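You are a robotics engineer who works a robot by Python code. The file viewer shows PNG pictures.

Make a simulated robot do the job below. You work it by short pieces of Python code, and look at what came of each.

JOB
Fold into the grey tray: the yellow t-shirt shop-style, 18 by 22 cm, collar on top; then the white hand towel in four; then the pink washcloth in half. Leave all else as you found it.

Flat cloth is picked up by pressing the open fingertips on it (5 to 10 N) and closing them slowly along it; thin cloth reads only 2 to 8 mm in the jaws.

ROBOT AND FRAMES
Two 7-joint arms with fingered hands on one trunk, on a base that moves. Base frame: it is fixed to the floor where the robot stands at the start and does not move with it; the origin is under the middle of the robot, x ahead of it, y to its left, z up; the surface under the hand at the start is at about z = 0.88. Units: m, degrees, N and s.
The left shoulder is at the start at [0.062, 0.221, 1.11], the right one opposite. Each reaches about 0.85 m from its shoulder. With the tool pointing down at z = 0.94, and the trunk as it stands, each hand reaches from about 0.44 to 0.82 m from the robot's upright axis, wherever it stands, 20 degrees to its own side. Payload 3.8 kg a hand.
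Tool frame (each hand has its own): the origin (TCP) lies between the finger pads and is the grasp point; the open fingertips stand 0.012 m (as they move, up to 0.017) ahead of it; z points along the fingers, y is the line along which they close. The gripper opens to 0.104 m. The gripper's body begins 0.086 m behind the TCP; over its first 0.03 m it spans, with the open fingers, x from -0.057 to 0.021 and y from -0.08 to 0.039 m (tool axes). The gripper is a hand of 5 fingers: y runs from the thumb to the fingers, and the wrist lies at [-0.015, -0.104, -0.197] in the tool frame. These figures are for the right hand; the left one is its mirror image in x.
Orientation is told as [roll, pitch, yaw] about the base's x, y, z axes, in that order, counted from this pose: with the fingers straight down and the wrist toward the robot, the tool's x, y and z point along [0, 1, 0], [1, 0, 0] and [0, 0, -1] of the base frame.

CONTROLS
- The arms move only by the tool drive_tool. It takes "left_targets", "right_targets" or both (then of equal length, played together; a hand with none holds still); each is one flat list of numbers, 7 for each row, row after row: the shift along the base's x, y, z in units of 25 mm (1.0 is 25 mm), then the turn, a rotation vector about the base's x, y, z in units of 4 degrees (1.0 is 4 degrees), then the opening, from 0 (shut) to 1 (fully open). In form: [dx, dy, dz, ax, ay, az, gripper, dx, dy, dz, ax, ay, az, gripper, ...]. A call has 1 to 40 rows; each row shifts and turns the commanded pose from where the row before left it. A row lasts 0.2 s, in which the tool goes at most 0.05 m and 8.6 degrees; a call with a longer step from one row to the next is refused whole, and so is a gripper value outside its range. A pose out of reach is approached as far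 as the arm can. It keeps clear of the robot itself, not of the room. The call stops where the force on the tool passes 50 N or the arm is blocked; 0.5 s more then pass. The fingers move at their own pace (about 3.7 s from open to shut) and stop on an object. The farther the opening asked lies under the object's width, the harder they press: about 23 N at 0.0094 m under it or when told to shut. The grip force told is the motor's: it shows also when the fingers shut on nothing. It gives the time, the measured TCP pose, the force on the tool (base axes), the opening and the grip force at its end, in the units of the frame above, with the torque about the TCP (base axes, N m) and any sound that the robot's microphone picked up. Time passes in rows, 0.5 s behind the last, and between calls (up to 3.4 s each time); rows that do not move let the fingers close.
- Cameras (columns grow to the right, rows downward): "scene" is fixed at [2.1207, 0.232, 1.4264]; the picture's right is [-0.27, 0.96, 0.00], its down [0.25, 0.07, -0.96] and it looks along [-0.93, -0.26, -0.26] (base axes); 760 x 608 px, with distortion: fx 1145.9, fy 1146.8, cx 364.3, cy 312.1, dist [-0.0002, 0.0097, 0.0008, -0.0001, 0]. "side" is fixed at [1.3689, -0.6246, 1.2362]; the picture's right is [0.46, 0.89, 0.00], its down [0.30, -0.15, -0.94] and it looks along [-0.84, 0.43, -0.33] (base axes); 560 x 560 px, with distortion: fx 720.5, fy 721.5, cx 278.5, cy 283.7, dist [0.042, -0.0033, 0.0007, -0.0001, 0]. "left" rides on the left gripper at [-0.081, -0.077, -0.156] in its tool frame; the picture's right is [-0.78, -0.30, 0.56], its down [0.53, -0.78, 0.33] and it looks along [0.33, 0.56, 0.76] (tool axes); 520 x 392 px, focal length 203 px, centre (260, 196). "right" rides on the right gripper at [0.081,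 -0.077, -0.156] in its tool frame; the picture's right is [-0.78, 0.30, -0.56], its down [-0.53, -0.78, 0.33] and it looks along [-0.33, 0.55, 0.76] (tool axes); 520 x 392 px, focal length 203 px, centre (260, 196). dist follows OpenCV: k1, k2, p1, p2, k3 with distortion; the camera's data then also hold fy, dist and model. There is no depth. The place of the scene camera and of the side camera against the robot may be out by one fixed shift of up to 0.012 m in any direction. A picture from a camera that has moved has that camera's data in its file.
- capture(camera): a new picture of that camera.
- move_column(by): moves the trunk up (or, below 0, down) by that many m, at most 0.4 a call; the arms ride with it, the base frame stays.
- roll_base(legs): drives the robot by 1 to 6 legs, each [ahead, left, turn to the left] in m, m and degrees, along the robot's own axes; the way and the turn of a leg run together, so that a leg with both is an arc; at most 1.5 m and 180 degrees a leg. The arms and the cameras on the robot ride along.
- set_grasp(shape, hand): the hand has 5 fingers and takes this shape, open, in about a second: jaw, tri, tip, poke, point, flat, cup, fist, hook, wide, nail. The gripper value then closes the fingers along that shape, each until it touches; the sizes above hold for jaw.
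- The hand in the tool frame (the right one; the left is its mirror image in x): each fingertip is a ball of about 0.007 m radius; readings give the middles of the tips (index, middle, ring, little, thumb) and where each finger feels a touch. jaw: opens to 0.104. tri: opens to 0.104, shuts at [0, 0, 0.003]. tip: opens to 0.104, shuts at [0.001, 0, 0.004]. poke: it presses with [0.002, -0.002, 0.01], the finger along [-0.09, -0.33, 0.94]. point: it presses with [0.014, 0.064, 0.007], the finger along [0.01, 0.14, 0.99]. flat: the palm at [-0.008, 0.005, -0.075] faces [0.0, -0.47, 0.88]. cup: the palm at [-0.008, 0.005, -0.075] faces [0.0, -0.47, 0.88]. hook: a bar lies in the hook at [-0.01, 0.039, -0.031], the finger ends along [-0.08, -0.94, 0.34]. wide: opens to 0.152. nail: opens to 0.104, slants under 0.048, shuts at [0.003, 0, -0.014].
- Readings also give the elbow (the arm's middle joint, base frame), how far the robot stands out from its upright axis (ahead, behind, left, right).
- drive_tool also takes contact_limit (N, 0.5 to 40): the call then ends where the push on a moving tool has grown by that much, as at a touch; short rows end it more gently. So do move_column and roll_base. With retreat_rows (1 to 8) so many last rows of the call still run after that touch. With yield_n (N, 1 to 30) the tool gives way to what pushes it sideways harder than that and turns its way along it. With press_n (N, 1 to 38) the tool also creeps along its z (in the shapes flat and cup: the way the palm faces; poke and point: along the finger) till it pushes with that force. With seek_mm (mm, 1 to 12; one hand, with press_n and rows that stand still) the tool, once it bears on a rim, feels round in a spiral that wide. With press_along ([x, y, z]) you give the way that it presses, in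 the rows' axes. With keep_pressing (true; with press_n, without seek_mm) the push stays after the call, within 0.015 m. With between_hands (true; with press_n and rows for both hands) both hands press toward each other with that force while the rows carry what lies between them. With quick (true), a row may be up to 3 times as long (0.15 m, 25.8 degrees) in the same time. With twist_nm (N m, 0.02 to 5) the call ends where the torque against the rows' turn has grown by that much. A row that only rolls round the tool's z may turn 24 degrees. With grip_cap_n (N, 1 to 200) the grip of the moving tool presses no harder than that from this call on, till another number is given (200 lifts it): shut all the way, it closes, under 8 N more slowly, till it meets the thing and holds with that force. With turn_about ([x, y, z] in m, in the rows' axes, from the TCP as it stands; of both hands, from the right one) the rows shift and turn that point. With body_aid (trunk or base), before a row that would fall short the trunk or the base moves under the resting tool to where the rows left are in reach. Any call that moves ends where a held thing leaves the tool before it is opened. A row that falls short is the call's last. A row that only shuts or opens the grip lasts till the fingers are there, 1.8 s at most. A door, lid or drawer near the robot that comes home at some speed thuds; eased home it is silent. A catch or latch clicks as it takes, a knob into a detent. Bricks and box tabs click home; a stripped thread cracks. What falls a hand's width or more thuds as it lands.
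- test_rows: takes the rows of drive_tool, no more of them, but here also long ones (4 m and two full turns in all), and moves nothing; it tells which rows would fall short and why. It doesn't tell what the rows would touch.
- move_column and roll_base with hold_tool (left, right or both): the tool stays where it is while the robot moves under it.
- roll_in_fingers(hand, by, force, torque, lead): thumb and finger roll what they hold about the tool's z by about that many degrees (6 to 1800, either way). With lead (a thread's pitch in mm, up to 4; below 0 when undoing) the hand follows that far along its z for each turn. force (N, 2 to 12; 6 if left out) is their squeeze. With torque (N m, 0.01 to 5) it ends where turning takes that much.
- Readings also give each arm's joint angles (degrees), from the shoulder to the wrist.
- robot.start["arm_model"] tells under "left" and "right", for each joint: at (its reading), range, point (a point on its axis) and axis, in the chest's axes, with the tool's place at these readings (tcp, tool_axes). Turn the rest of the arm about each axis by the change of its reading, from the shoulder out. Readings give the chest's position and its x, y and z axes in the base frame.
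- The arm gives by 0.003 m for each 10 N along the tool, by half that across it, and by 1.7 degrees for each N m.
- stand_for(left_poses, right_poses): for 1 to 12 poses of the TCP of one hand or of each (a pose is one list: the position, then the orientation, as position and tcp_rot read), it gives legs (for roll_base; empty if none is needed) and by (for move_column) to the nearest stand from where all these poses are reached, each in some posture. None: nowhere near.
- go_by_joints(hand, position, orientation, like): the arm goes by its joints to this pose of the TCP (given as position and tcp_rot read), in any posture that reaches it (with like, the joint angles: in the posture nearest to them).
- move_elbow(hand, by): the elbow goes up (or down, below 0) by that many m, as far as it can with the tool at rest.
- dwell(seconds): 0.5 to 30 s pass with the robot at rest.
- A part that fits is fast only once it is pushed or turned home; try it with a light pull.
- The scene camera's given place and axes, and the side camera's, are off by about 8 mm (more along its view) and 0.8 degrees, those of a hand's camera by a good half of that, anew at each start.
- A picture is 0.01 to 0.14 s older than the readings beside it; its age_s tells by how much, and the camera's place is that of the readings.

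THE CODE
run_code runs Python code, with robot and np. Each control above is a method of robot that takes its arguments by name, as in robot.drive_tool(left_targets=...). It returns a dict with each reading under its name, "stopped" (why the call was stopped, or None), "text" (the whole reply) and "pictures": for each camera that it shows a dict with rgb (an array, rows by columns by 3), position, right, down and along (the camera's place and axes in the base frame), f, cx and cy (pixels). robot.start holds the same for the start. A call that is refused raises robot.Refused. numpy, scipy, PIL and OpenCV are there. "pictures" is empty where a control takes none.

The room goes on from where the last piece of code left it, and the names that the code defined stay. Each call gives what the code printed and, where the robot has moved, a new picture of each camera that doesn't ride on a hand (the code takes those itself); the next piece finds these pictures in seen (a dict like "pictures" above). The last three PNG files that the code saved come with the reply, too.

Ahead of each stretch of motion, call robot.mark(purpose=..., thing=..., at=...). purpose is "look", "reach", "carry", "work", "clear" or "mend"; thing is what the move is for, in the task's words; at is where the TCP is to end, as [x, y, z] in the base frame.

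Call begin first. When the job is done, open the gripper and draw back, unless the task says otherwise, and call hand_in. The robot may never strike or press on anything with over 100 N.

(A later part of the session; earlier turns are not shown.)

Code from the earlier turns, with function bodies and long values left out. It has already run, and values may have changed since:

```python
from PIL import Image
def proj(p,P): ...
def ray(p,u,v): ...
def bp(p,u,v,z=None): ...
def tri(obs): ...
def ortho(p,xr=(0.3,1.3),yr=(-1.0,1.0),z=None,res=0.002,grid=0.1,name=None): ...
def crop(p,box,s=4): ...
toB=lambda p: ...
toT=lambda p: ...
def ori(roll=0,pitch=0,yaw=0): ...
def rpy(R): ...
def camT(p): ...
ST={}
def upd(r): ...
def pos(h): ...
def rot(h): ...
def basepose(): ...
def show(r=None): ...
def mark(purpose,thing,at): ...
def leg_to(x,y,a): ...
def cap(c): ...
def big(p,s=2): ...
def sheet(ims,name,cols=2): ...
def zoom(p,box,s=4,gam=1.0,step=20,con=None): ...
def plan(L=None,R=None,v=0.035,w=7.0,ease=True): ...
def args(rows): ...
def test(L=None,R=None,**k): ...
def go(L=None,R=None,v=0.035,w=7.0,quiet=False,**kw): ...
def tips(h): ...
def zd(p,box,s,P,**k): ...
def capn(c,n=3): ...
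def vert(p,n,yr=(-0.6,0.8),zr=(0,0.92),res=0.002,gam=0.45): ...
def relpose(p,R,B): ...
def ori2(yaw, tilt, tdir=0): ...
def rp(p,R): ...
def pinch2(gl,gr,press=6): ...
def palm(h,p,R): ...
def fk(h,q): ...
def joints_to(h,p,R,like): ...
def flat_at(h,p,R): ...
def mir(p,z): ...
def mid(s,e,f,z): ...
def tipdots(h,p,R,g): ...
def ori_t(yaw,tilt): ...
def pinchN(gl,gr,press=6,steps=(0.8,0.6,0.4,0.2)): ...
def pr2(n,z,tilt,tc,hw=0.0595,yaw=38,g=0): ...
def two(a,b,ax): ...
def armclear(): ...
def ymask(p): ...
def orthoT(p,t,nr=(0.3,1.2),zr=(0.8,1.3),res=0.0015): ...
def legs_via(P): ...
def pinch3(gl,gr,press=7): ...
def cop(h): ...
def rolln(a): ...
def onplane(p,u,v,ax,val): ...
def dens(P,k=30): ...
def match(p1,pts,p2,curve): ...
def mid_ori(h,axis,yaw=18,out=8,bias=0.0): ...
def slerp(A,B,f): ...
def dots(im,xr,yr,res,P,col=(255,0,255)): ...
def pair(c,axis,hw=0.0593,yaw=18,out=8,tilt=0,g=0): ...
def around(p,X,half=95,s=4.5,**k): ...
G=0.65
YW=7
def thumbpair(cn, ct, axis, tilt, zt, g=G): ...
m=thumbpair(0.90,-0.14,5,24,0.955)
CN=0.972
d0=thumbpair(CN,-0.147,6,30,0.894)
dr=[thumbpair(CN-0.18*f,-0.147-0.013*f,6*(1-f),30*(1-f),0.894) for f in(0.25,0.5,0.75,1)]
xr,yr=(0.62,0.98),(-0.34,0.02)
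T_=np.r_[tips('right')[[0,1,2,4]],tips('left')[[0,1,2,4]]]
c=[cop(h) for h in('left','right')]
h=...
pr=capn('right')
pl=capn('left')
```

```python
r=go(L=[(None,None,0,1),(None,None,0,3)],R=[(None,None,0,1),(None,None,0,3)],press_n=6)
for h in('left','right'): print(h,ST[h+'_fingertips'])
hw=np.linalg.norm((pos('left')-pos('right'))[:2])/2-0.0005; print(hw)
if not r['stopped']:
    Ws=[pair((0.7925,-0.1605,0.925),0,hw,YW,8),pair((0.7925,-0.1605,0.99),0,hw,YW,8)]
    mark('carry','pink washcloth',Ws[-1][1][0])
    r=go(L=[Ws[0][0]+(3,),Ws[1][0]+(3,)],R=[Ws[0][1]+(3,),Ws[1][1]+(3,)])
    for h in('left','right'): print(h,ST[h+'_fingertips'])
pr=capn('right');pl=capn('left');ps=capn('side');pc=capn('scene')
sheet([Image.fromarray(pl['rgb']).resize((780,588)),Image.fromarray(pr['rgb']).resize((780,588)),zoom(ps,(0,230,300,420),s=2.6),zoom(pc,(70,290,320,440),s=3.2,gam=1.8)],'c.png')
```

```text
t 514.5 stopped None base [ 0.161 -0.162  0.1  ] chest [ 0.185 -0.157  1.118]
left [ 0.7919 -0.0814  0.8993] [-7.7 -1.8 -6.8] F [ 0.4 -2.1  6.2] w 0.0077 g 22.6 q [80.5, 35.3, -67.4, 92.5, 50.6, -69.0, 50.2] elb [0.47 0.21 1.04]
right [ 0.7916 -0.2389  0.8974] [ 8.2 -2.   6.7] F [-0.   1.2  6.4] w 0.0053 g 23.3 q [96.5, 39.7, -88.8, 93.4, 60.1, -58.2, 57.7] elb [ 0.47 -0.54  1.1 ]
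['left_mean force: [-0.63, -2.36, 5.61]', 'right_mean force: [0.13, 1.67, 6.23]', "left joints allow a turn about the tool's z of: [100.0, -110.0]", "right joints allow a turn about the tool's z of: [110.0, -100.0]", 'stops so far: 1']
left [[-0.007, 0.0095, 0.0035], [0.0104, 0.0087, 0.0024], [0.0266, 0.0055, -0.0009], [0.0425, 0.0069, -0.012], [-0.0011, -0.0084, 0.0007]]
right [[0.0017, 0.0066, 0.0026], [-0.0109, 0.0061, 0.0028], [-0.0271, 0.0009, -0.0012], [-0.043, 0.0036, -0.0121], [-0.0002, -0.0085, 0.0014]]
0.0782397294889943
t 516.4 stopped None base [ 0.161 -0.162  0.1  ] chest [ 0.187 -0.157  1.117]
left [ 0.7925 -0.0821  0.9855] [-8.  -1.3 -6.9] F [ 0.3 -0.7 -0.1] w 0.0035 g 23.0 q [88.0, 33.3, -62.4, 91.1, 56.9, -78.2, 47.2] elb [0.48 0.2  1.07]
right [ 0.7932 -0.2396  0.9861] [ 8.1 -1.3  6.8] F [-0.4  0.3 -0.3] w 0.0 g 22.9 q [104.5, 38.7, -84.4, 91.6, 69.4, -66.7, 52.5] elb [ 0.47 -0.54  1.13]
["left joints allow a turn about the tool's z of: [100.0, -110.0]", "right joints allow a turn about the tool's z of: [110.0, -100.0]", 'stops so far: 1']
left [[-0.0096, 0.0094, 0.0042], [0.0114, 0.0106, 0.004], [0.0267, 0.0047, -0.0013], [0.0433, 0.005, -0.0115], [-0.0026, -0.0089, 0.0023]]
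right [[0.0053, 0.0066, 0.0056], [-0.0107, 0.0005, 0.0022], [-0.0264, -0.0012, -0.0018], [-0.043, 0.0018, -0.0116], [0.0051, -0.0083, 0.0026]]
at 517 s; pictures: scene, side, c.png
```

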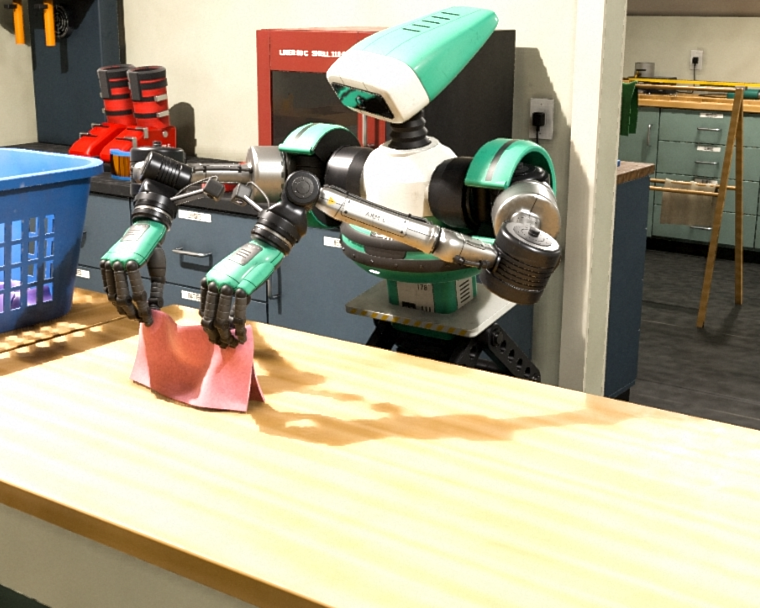

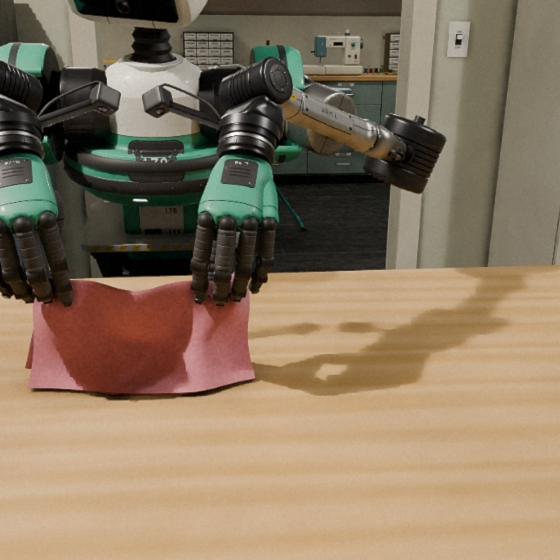

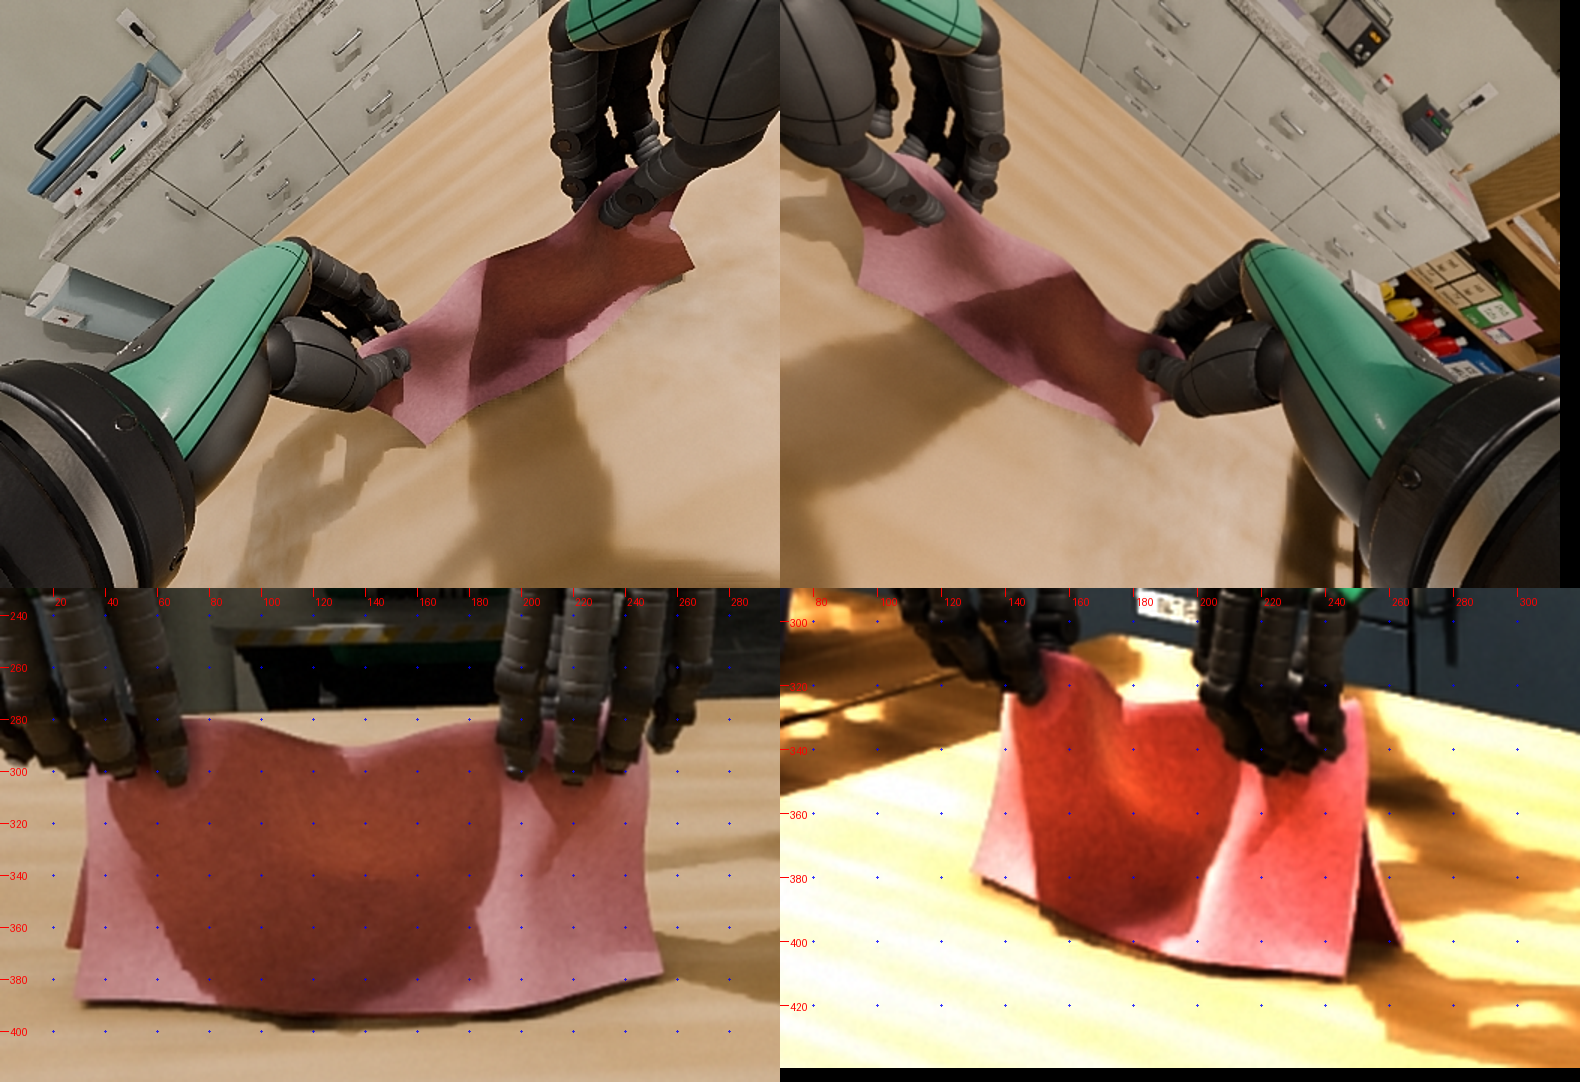

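```python
w=pair((0.645,-0.162,1.085),0,hw,YW,8); w0=pair((0.775,-0.161,1.035),0,hw,YW,8)
mark('carry','pink washcloth',(0.64,1.008,1.085))
r=go(L=[w0[0],w[0]],R=[w0[1],w[1]],v=0.03)
if not r['stopped']:
    r=upd(robot.roll_base(legs=legs_via([(0.158,1.086,0)]))); show()
for h in('left','right'): print(h,ST[h+'_fingertips'])
pr=capn('right');pl=capn('left')
xr,yr=(0.55,1.15),(0.88,1.3)
sheet([Image.fromarray(pl['rgb']).resize((780,588)),Image.fromarray(pr['rgb']).resize((780,588)),ortho(pl,xr,yr,z=0.91,res=0.0008,grid=0.05),ortho(pr,xr,yr,z=0.91,res=0.0008,grid=0.05)],'c.png')
```

```text
t 519.4 stopped None base [ 0.161 -0.162  0.1  ] chest [ 0.187 -0.157  1.118]
left [ 0.6439 -0.084   1.0854] [-7.9 -1.6 -6.7] F [ 0.2 -0.5  0. ] w 0.0035 g 22.8 q [94.8, 41.6, -53.8, 119.1, 68.3, -98.0, 63.4] elb [0.46 0.24 1.1 ]
right [ 0.6435 -0.2396  1.0847] [ 7.6 -1.8  6.9] F [-0.3  0.1 -0.2] w 0.0 g 23.1 q [114.6, 50.5, -75.3, 120.0, 78.7, -84.2, 66.2] elb [ 0.43 -0.58  1.17]
["left joints allow a turn about the tool's z of: [200.0, -150.0]", "right joints allow a turn about the tool's z of: [150.0, -200.0]", 'stops so far: 1']
t 530.4 stopped stopped in leg 1: the robot was blocked (the scanner: something stands in the base's way); the commanded pose is now the measured one base [ 0.176  0.832 -1.8  ] chest [0.202 0.829 1.118]
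left [0.6614 0.8851 1.0854] [-7.8 -1.6 -8.8] F [ 0.  -0.9 -0.4] w 0.0035 g 23.2 q [94.7, 41.6, -53.8, 119.1, 68.3, -97.9, 63.4] elb [0.49 1.22 1.1 ]
right [0.6553 0.7295 1.0846] [ 7.7 -1.9  4.8] F [-0.4  0.3  0. ] w 0.0 g 22.9 q [114.6, 50.5, -75.3, 120.0, 78.7, -84.2, 66.2] elb [0.43 0.4  1.17]
left [[-0.0096, 0.0094, 0.0042], [0.0114, 0.0106, 0.004], [0.0267, 0.0047, -0.0013], [0.0433, 0.005, -0.0115], [-0.0026, -0.0089, 0.0023]]
right [[0.008, 0.0071, 0.0052], [-0.0097, -0.0016, 0.001], [-0.0259, 0.0011, -0.0021], [-0.043, 0.0018, -0.0116], [0.0073, -0.0082, 0.0027]]
at 531 s; pictures: scene, side, c.png
```

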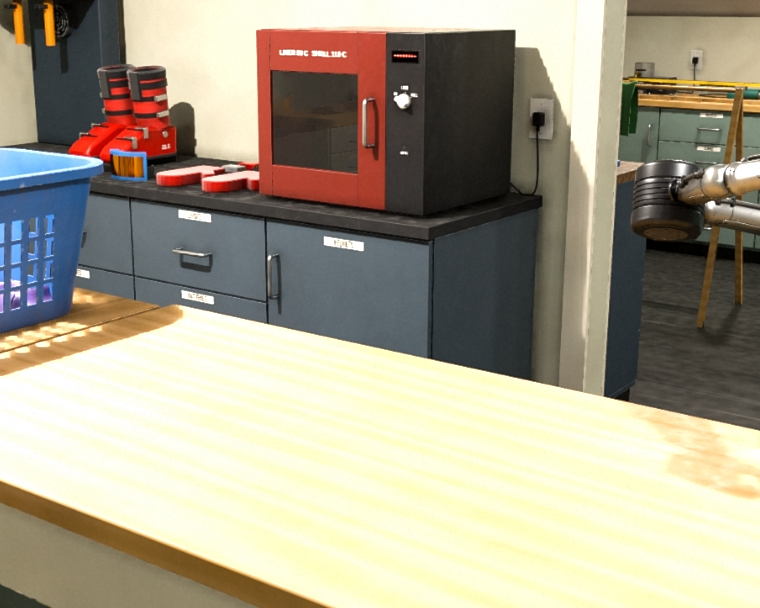

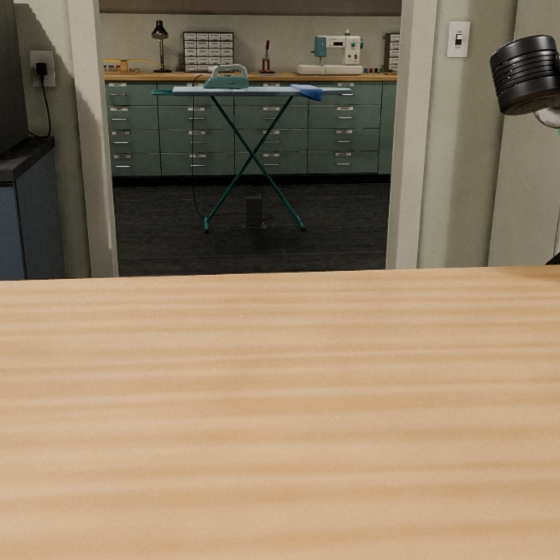

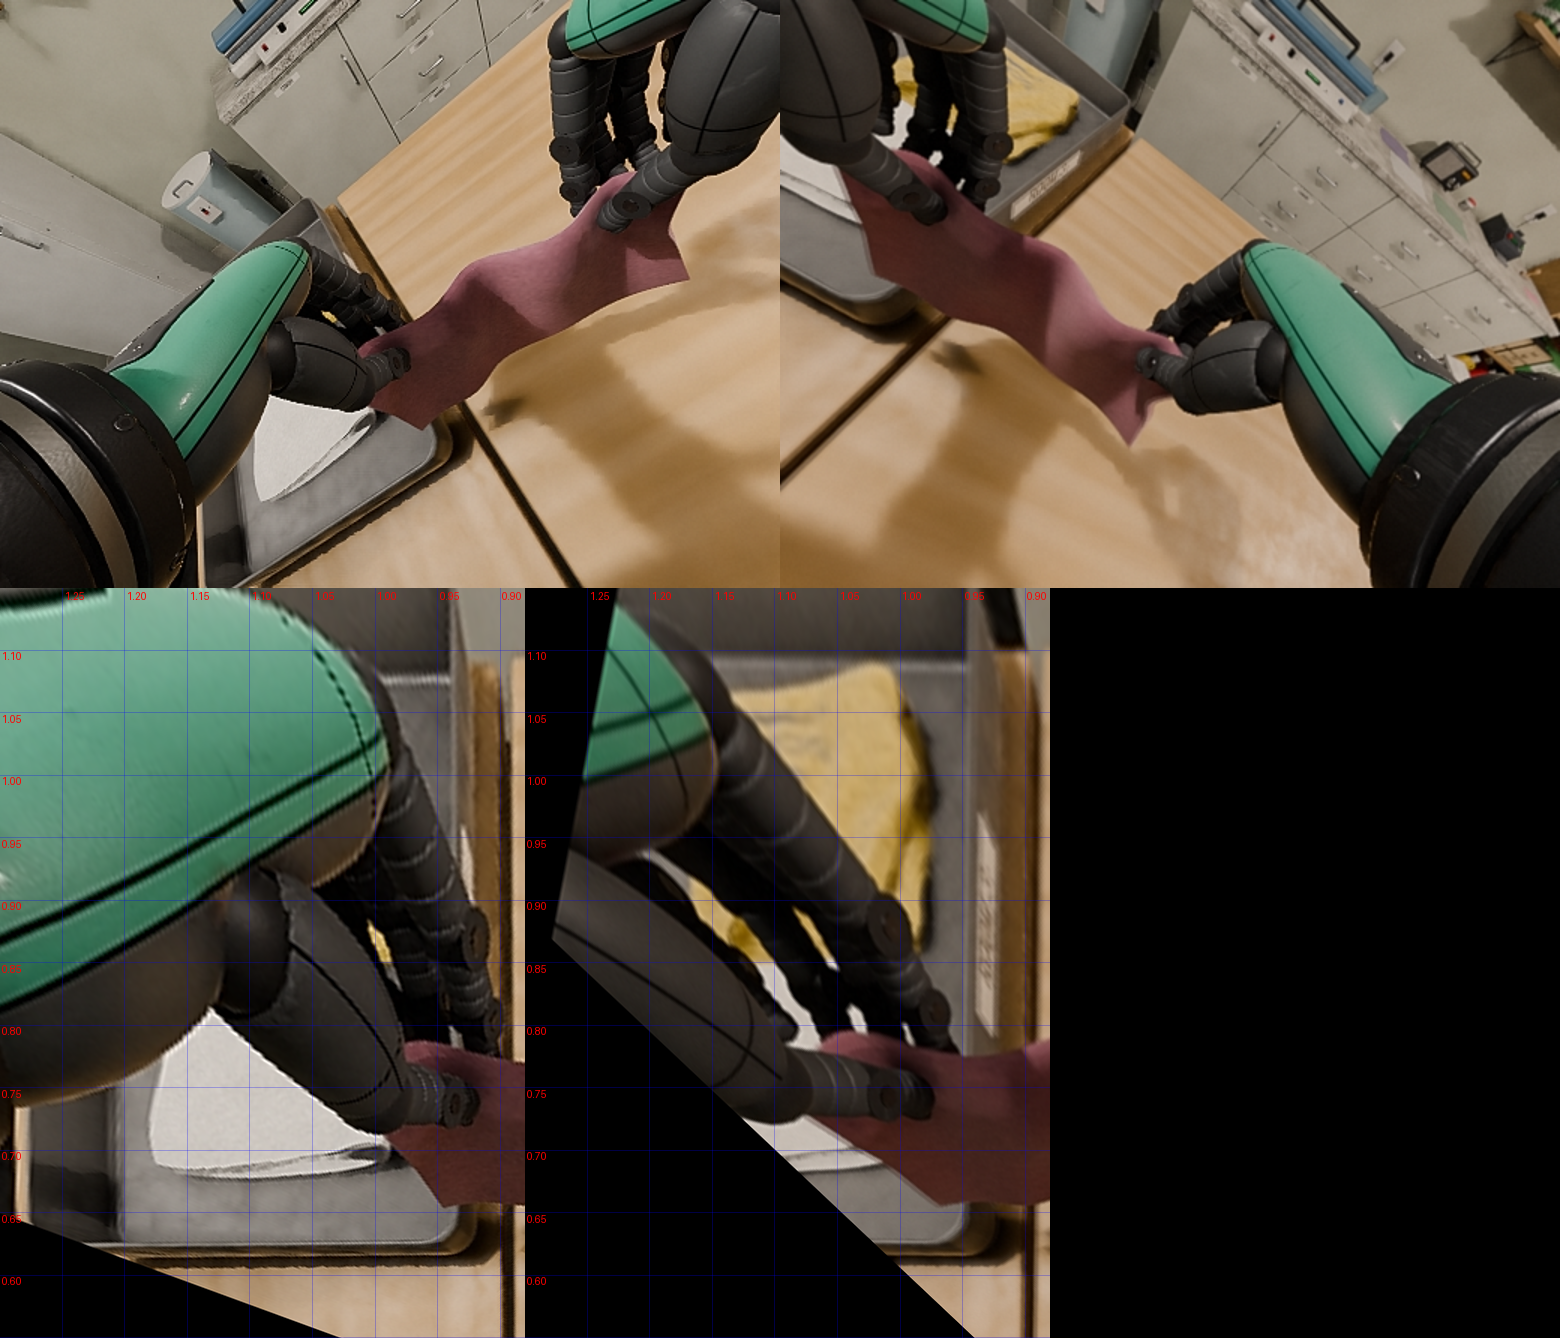

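```python
print('\n'.join(l for l in r['text'].split('\n') if not l.startswith(('left_','right_'))))
```

```text
t: 530.4
trunk travel left (down, up): [-0.193, 0.264]
robot x, y, heading: [0.4574, 0.7164, -22.4]
stands out: [0.53, 0.38, 0.47, 0.5]
chest position: [0.4805, 0.7049, 1.1181]
chest axes: [[0.9079, -0.3777, -0.1821], [0.3845, 0.9231, 0.0024], [0.1672, -0.0721, 0.9833]]
stops so far: 2
stopped in leg 1: the robot was blocked (the scanner: something stands in the base's way); the commanded pose is now the measured one
at 531 s; pictures: none, as the robot has not moved
```

```python
mark('carry','pink washcloth',(0.64,1.008,1.085))
r=upd(robot.roll_base(legs=legs_via([(0.135,0.84,0),(0.155,1.086,0)]))); show()
for h in('left','right'): print(h,ST[h+'_fingertips'])
pr=capn('right');pl=capn('left')
sheet([Image.fromarray(pl['rgb']).resize((780,588)),Image.fromarray(pr['rgb']).resize((780,588)),ortho(pl,xr,yr,z=0.91,res=0.0008,grid=0.05),ortho(pr,xr,yr,z=0.91,res=0.0008,grid=0.05)],'c.png')
```

```text
t 534.1 stopped None base [ 0.159  1.089 -0.3  ] chest [0.184 1.082 1.118]
left [0.6416 1.1515 1.0851] [-7.8 -1.6 -7.2] F [-0.4 -0.6  0.2] w 0.0035 g 23.3 q [94.8, 41.6, -53.8, 119.1, 68.3, -97.9, 63.4] elb [0.46 1.48 1.1 ]
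right [0.6401 0.9956 1.0849] [ 7.7 -1.9  6.4] F [-0.4 -0.  -0.4] w 0.0 g 22.6 q [114.6, 50.5, -75.3, 120.0, 78.7, -84.2, 66.2] elb [0.42 0.65 1.17]
left [[-0.0096, 0.0094, 0.0042], [0.0114, 0.0106, 0.004], [0.0267, 0.0047, -0.0013], [0.0433, 0.005, -0.0115], [-0.0026, -0.0089, 0.0023]]
right [[0.008, 0.0071, 0.0052], [-0.0097, -0.0016, 0.001], [-0.0259, 0.0011, -0.0021], [-0.043, 0.0018, -0.0116], [0.0073, -0.0082, 0.0027]]
at 535 s; pictures: scene, side, c.png
```

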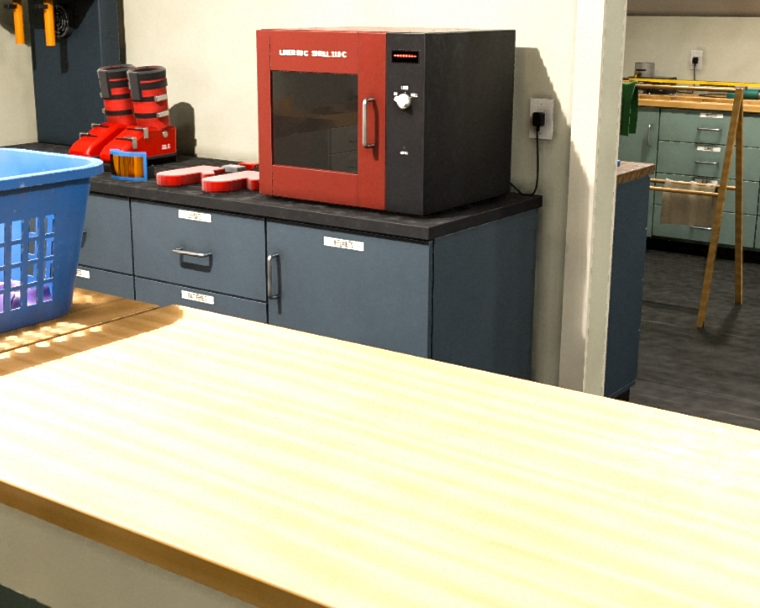

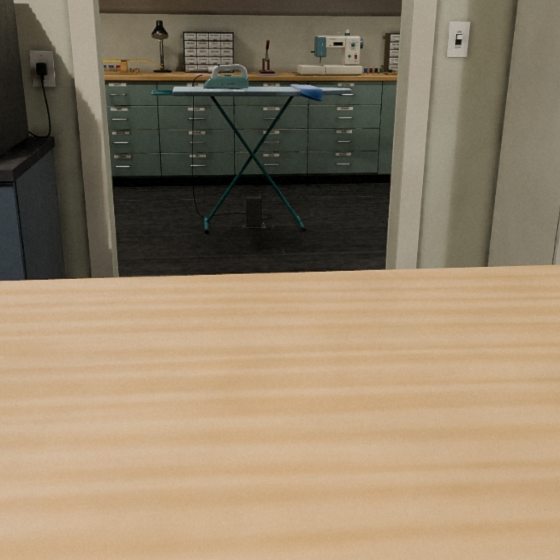

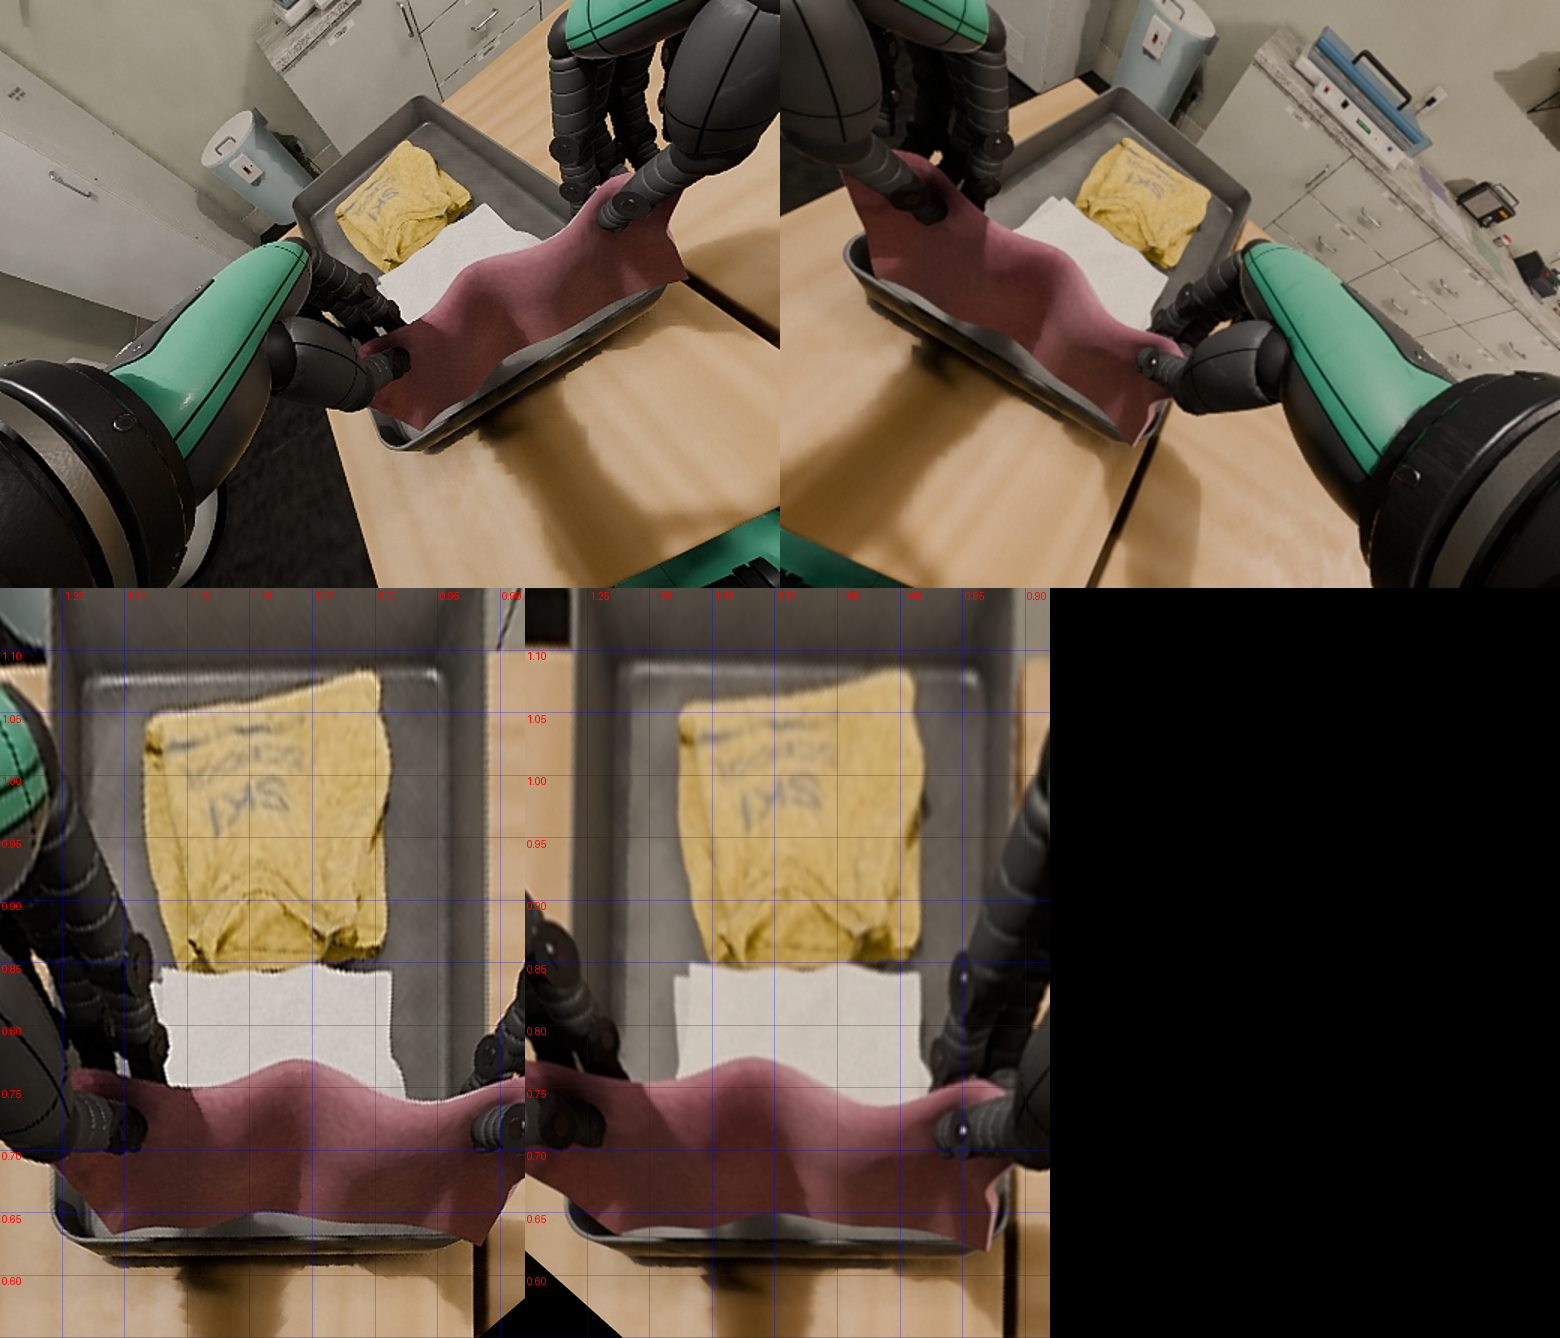

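```python
TC=1.077; hw2=hw+0.002
Ws=[pair((n_,TC,z_),0,hw2,YW,8,tl) for n_,z_,tl in[(0.672,1.04,-8),(0.69,1.008,-15),(0.755,0.992,-25),(0.787,0.965,-29),(0.802,0.944,-30)]]
Lw=[w[0] for w in Ws];Rw=[w[1] for w in Ws]
tt=test(L=Lw,R=Rw)
```

```text
9 rows: every row is in reach
left fingertips at the last pose, as now bent (base frame): [[1.16, 0.789, 0.938], [1.169, 0.808, 0.934], [1.173, 0.824, 0.937], [1.185, 0.838, 0.944], [1.15, 0.803, 0.947]]
right fingertips at the last pose, as now bent (base frame): [[1.108, 0.659, 0.937], [1.098, 0.642, 0.941], [1.095, 0.626, 0.941], [1.095, 0.607, 0.945], [1.096, 0.66, 0.946]]
at 535 s; pictures: scene, side
```

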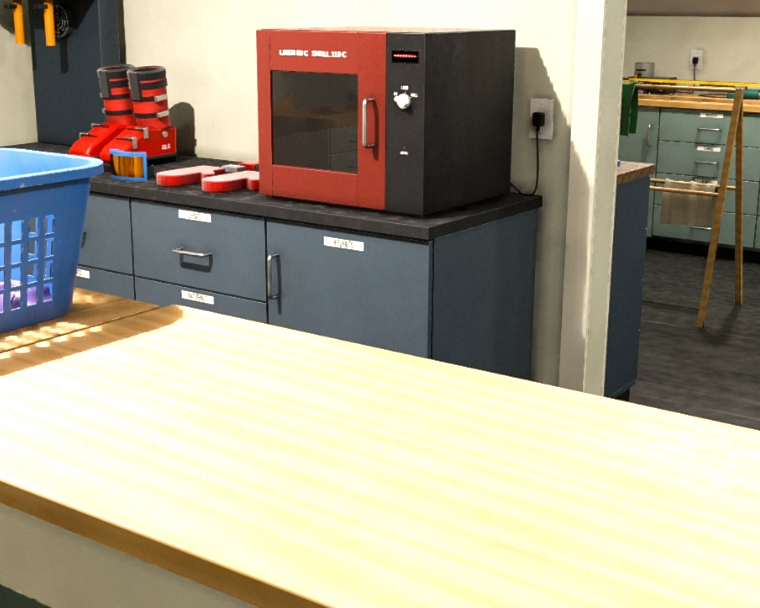

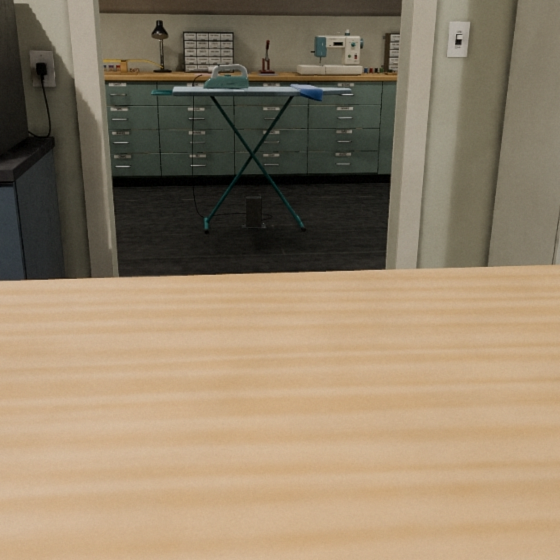

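```python
mark('carry','pink washcloth',Rw[-1][0])
r=go(L=Lw,R=Rw,v=0.018,w=5)
armclear()
pr=capn('right');pl=capn('left')
xr,yr=(0.58,0.92),(0.90,1.27)
sheet([Image.fromarray(pl['rgb']).resize((780,588)),Image.fromarray(pr['rgb']).resize((780,588)),ortho(pl,xr,yr,z=0.92,res=0.0006,grid=0.05),ortho(pr,xr,yr,z=0.92,res=0.0006,grid=0.05)],'c.png')
```

```text
t 539.5 stopped None base [ 0.159  1.089 -0.3  ] chest [0.184 1.083 1.118]
left [0.8025 1.158  0.9438] [-11.9  27.7  -7.5] F [-0.2 -1.1  0.9] w 0.0018 g 23.0 q [93.4, 14.4, -61.6, 48.5, 71.7, -92.0, 29.4] elb [0.51 1.35 1.09]
right [0.8021 0.9975 0.9443] [11.8 27.9  8. ] F [-0.3  1.2 -0.2] w 0.0 g 22.5 q [101.6, 16.4, -81.0, 47.1, 89.5, -85.0, 28.6] elb [0.51 0.8  1.12]
["left joints allow a turn about the tool's z of: [40.0, -40.0]", "right joints allow a turn about the tool's z of: [40.0, -40.0]", 'stops so far: 2']
('left', 'elbow', [0.514, 1.349, 1.089], 'wrist', [0.806, 1.213, 1.16], 'axis to rim', np.float64(0.178))
('right', 'elbow', [0.509, 0.805, 1.121], 'wrist', [0.807, 0.943, 1.161], 'axis to rim', np.float64(0.202))
at 540 s; pictures: scene, side, c.png
```

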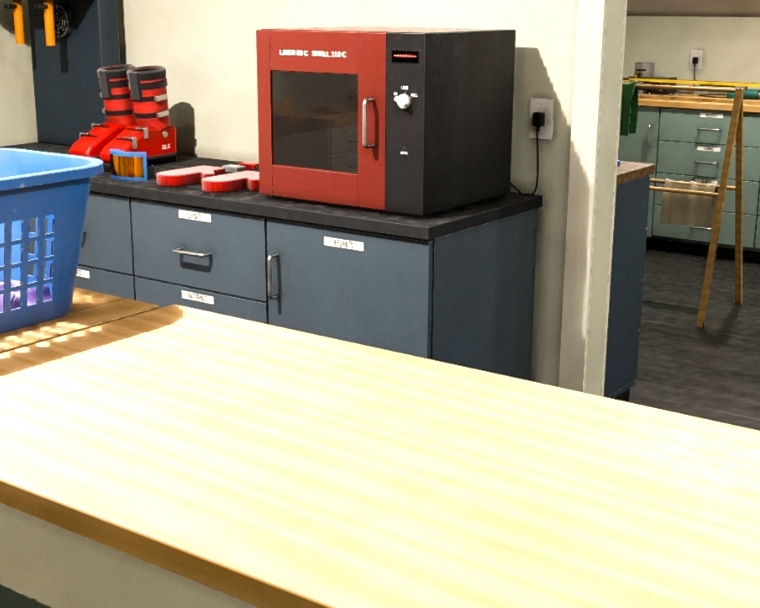

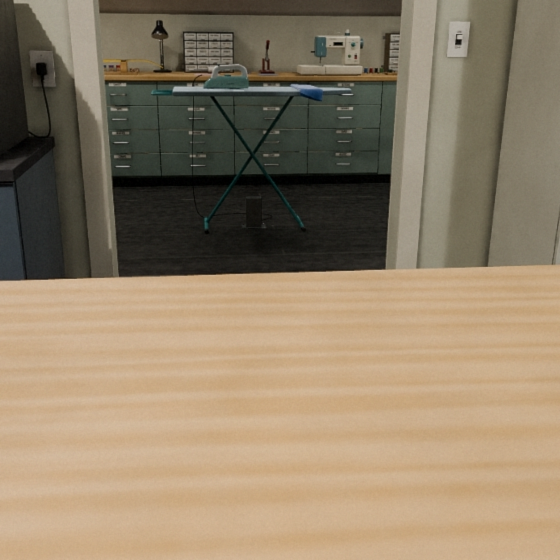

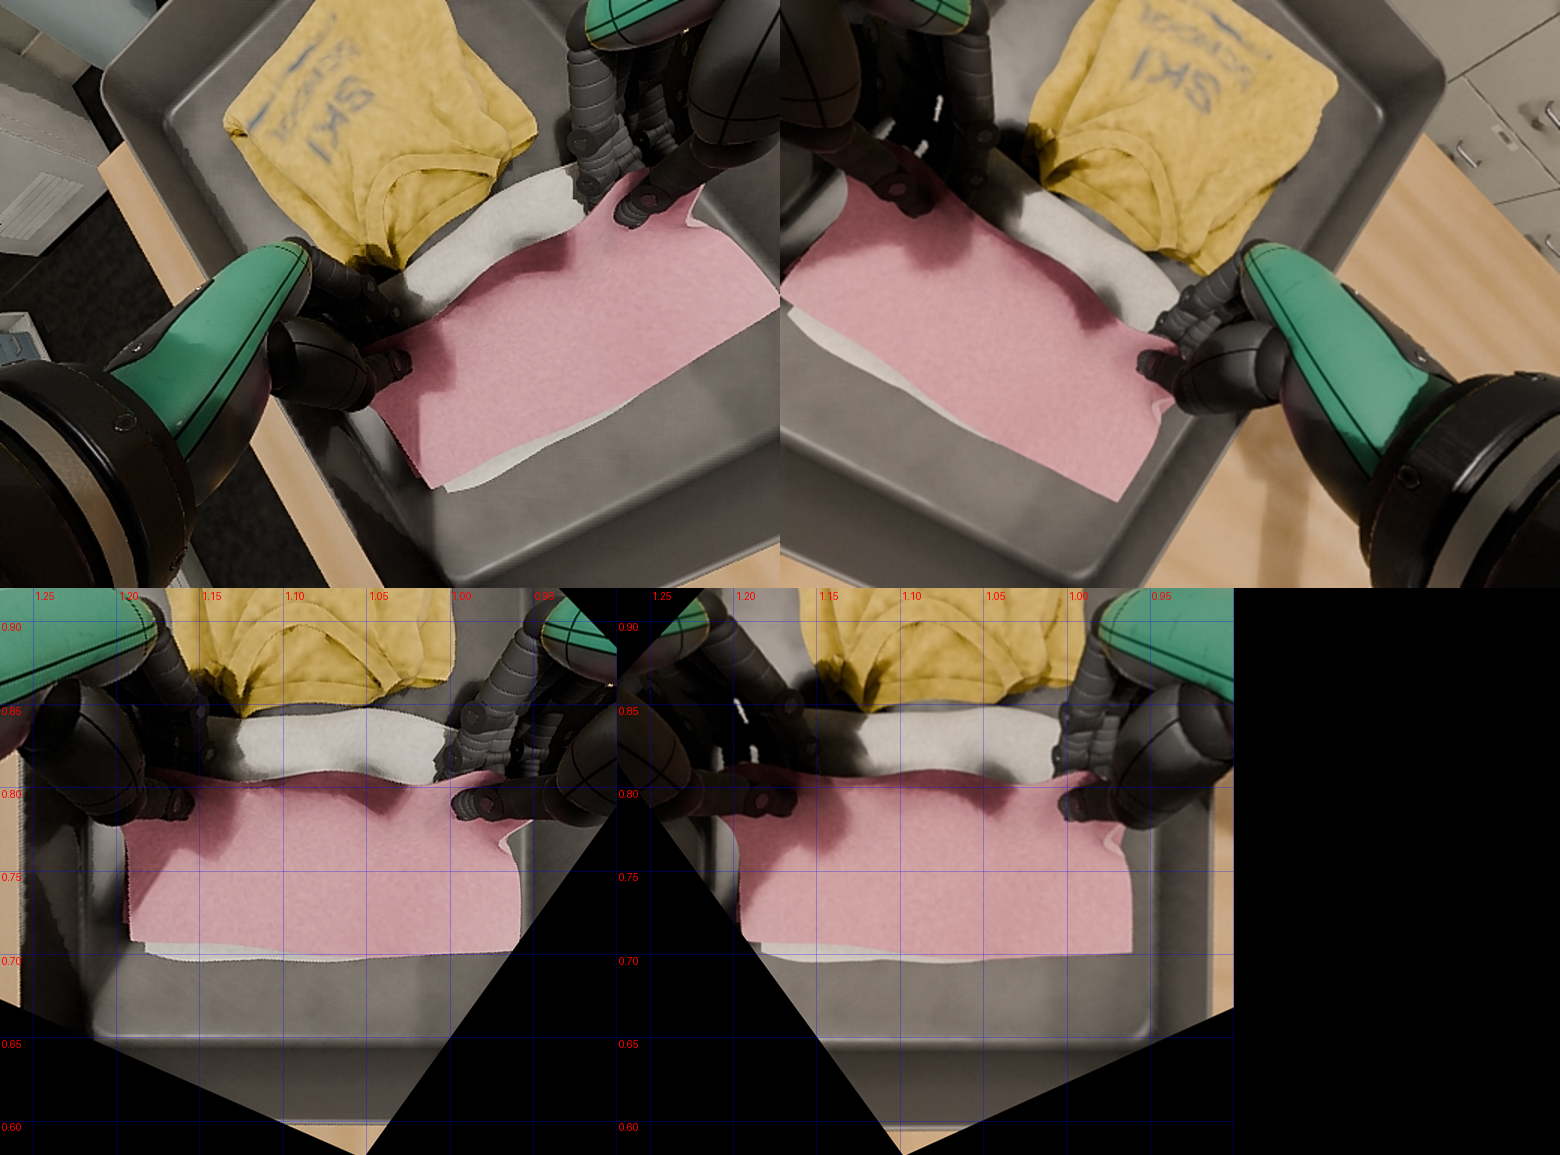

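```python
a=pair((0.804,TC,0.945),0,hw2,YW,8,-30,g=0.36); b=pair((0.813,TC,0.975),0,hw2,YW,8,-22,g=0.42); c=pair((0.79,TC,1.03),0,hw2+0.008,YW+4,8,-10,g=0.5)
test(L=[a[0],b[0],c[0]],R=[a[1],b[1],c[1]])
mark('clear','pink washcloth',c[1][0])
r=go(L=[a[0]+(1,),a[0]+(3,),b[0]+(4,),c[0]+(3,)],R=[a[1]+(1,),a[1]+(3,),b[1]+(4,),c[1]+(3,)])
pr=capn('right');pl=capn('left')
sheet([Image.fromarray(pl['rgb']).resize((780,588)),Image.fromarray(pr['rgb']).resize((780,588)),ortho(pl,xr,yr,z=0.92,res=0.0006,grid=0.05),ortho(pr,xr,yr,z=0.92,res=0.0006,grid=0.05)],'c.png')
```

```text
5 rows: every row is in reach
left fingertips at the last pose, as now bent (base frame): [[1.149, 0.8, 1.027], [1.161, 0.818, 1.024], [1.167, 0.834, 1.025], [1.177, 0.848, 1.034], [1.139, 0.816, 1.029]]
right fingertips at the last pose, as now bent (base frame): [[1.095, 0.654, 1.024], [1.085, 0.638, 1.027], [1.083, 0.622, 1.027], [1.083, 0.603, 1.033], [1.081, 0.655, 1.028]]
t 542.4 stopped None base [ 0.159  1.089 -0.3  ] chest [0.185 1.083 1.118]
left [0.7905 1.1658 1.0288] [ -9.5   8.4 -11. ] F [-0.  -0.8  0.3] w 0.0508 g 0.0 q [94.5, 28.4, -59.5, 77.5, 68.5, -87.1, 36.1] elb [0.49 1.42 1.1 ]
right [0.7902 0.9876 1.0291] [ 9.6  8.3 10.6] F [-0.3  0.7 -0.1] w 0.0518 g 0.0 q [107.1, 33.0, -79.1, 77.4, 82.8, -76.8, 37.9] elb [0.48 0.72 1.15]
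["left joints allow a turn about the tool's z of: [80.0, -90.0]", "right joints allow a turn about the tool's z of: [90.0, -70.0]", 'stops so far: 2']
at 542 s; pictures: scene, side, c.png
```

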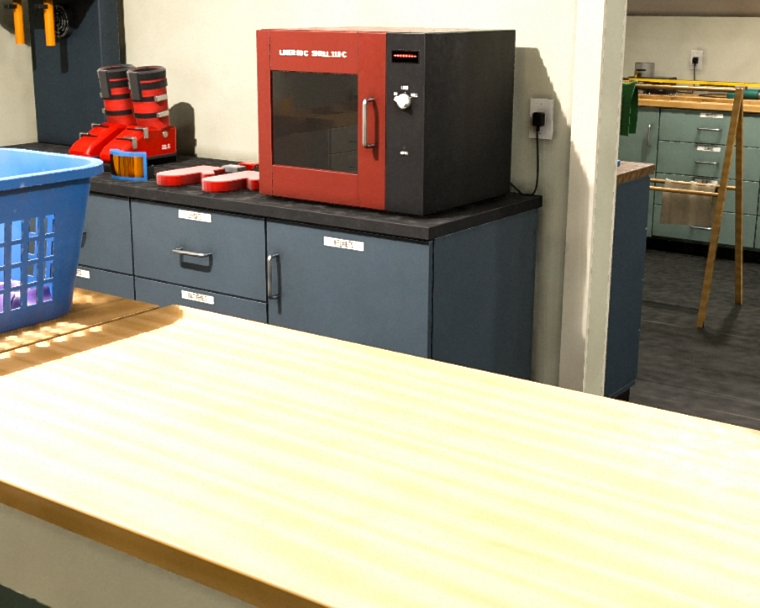

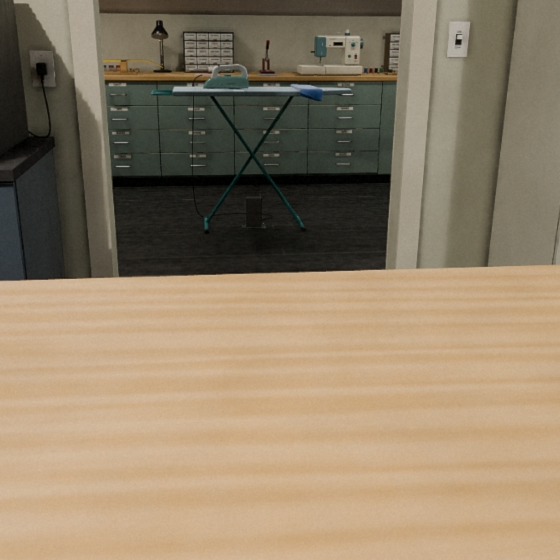

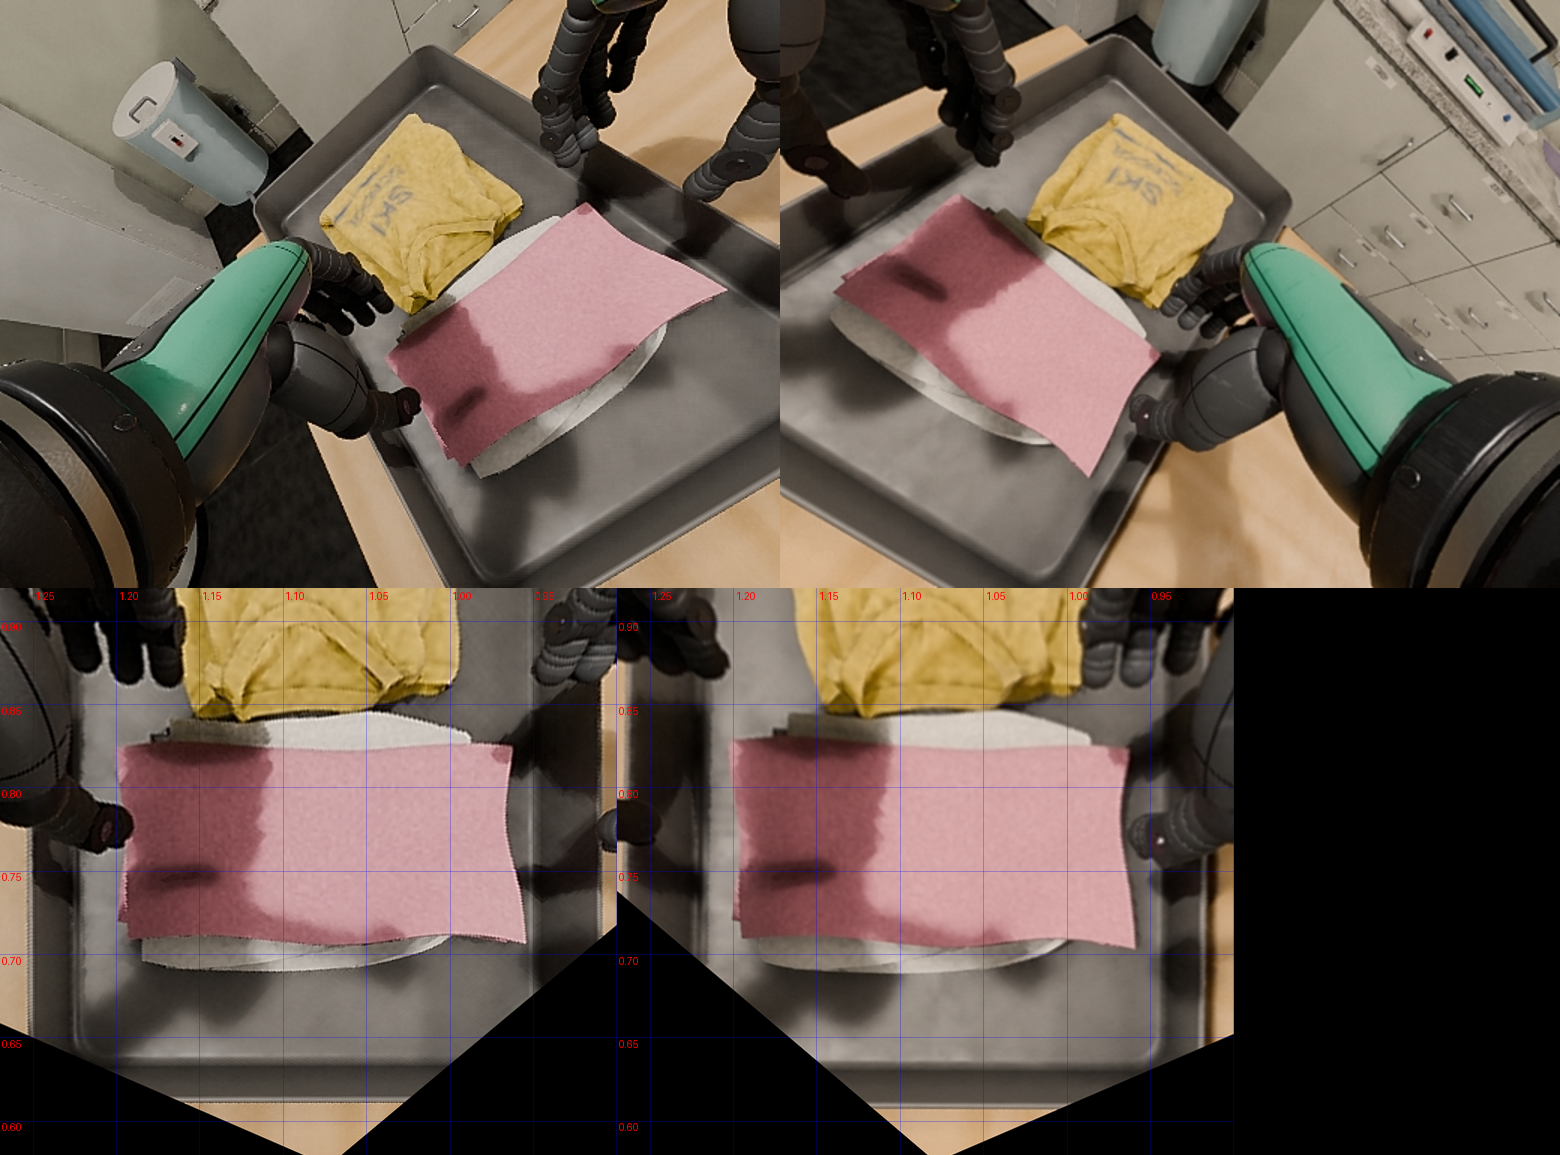

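```python
a=pair((0.565,1.086,1.03),0,0.125,18,8,0,g=1.0)
test(L=[a[0]],R=[a[1]])
mark('clear','pink washcloth',a[1][0])
r=go(L=[a[0]+(10,)],R=[a[1]+(10,)])
pr=capn('right',6);pl=capn('left',6)
xr,yr=(0.58,1.16),(0.90,1.27)
sheet([around(pl,(0.82,1.09,0.91),gam=0.8),around(pr,(0.82,1.09,0.91),gam=0.8),ortho(pl,xr,yr,z=0.91,res=0.0007,grid=0.05),ortho(pr,xr,yr,z=0.91,res=0.0007,grid=0.05)],'c.png')
```

```text
7 rows: every row is in reach
left fingertips at the last pose, as now bent (base frame): [[0.976, 0.909, 1.029], [0.987, 0.922, 1.026], [0.997, 0.935, 1.028], [1.009, 0.948, 1.038], [0.929, 0.955, 1.027]]
right fingertips at the last pose, as now bent (base frame): [[0.901, 0.707, 1.028], [0.901, 0.69, 1.025], [0.901, 0.674, 1.027], [0.902, 0.656, 1.037], [0.834, 0.704, 1.026]]
t 545.1 stopped None base [ 0.159  1.089 -0.3  ] chest [0.185 1.083 1.119]
left [0.5646 1.2112 1.0301] [ -7.7  -1.6 -18. ] F [-0.2 -0.8  0.1] w 0.0987 g 0.0 q [81.3, 67.0, -45.7, 139.6, 78.9, -83.7, 53.8] elb [0.36 1.56 1.09]
right [0.5652 0.9617 1.0297] [ 7.6 -1.6 18. ] F [-0.2  0.3 -0.2] w 0.1029 g 0.0 q [107.6, 69.5, -73.4, 138.9, 82.4, -74.5, 56.7] elb [0.35 0.6  1.14]
["left joints allow a turn about the tool's z of: [220.0, -150.0]", "right joints allow a turn about the tool's z of: [150.0, -220.0]", 'stops so far: 2']
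at 545 s; pictures: scene, side, c.png
```

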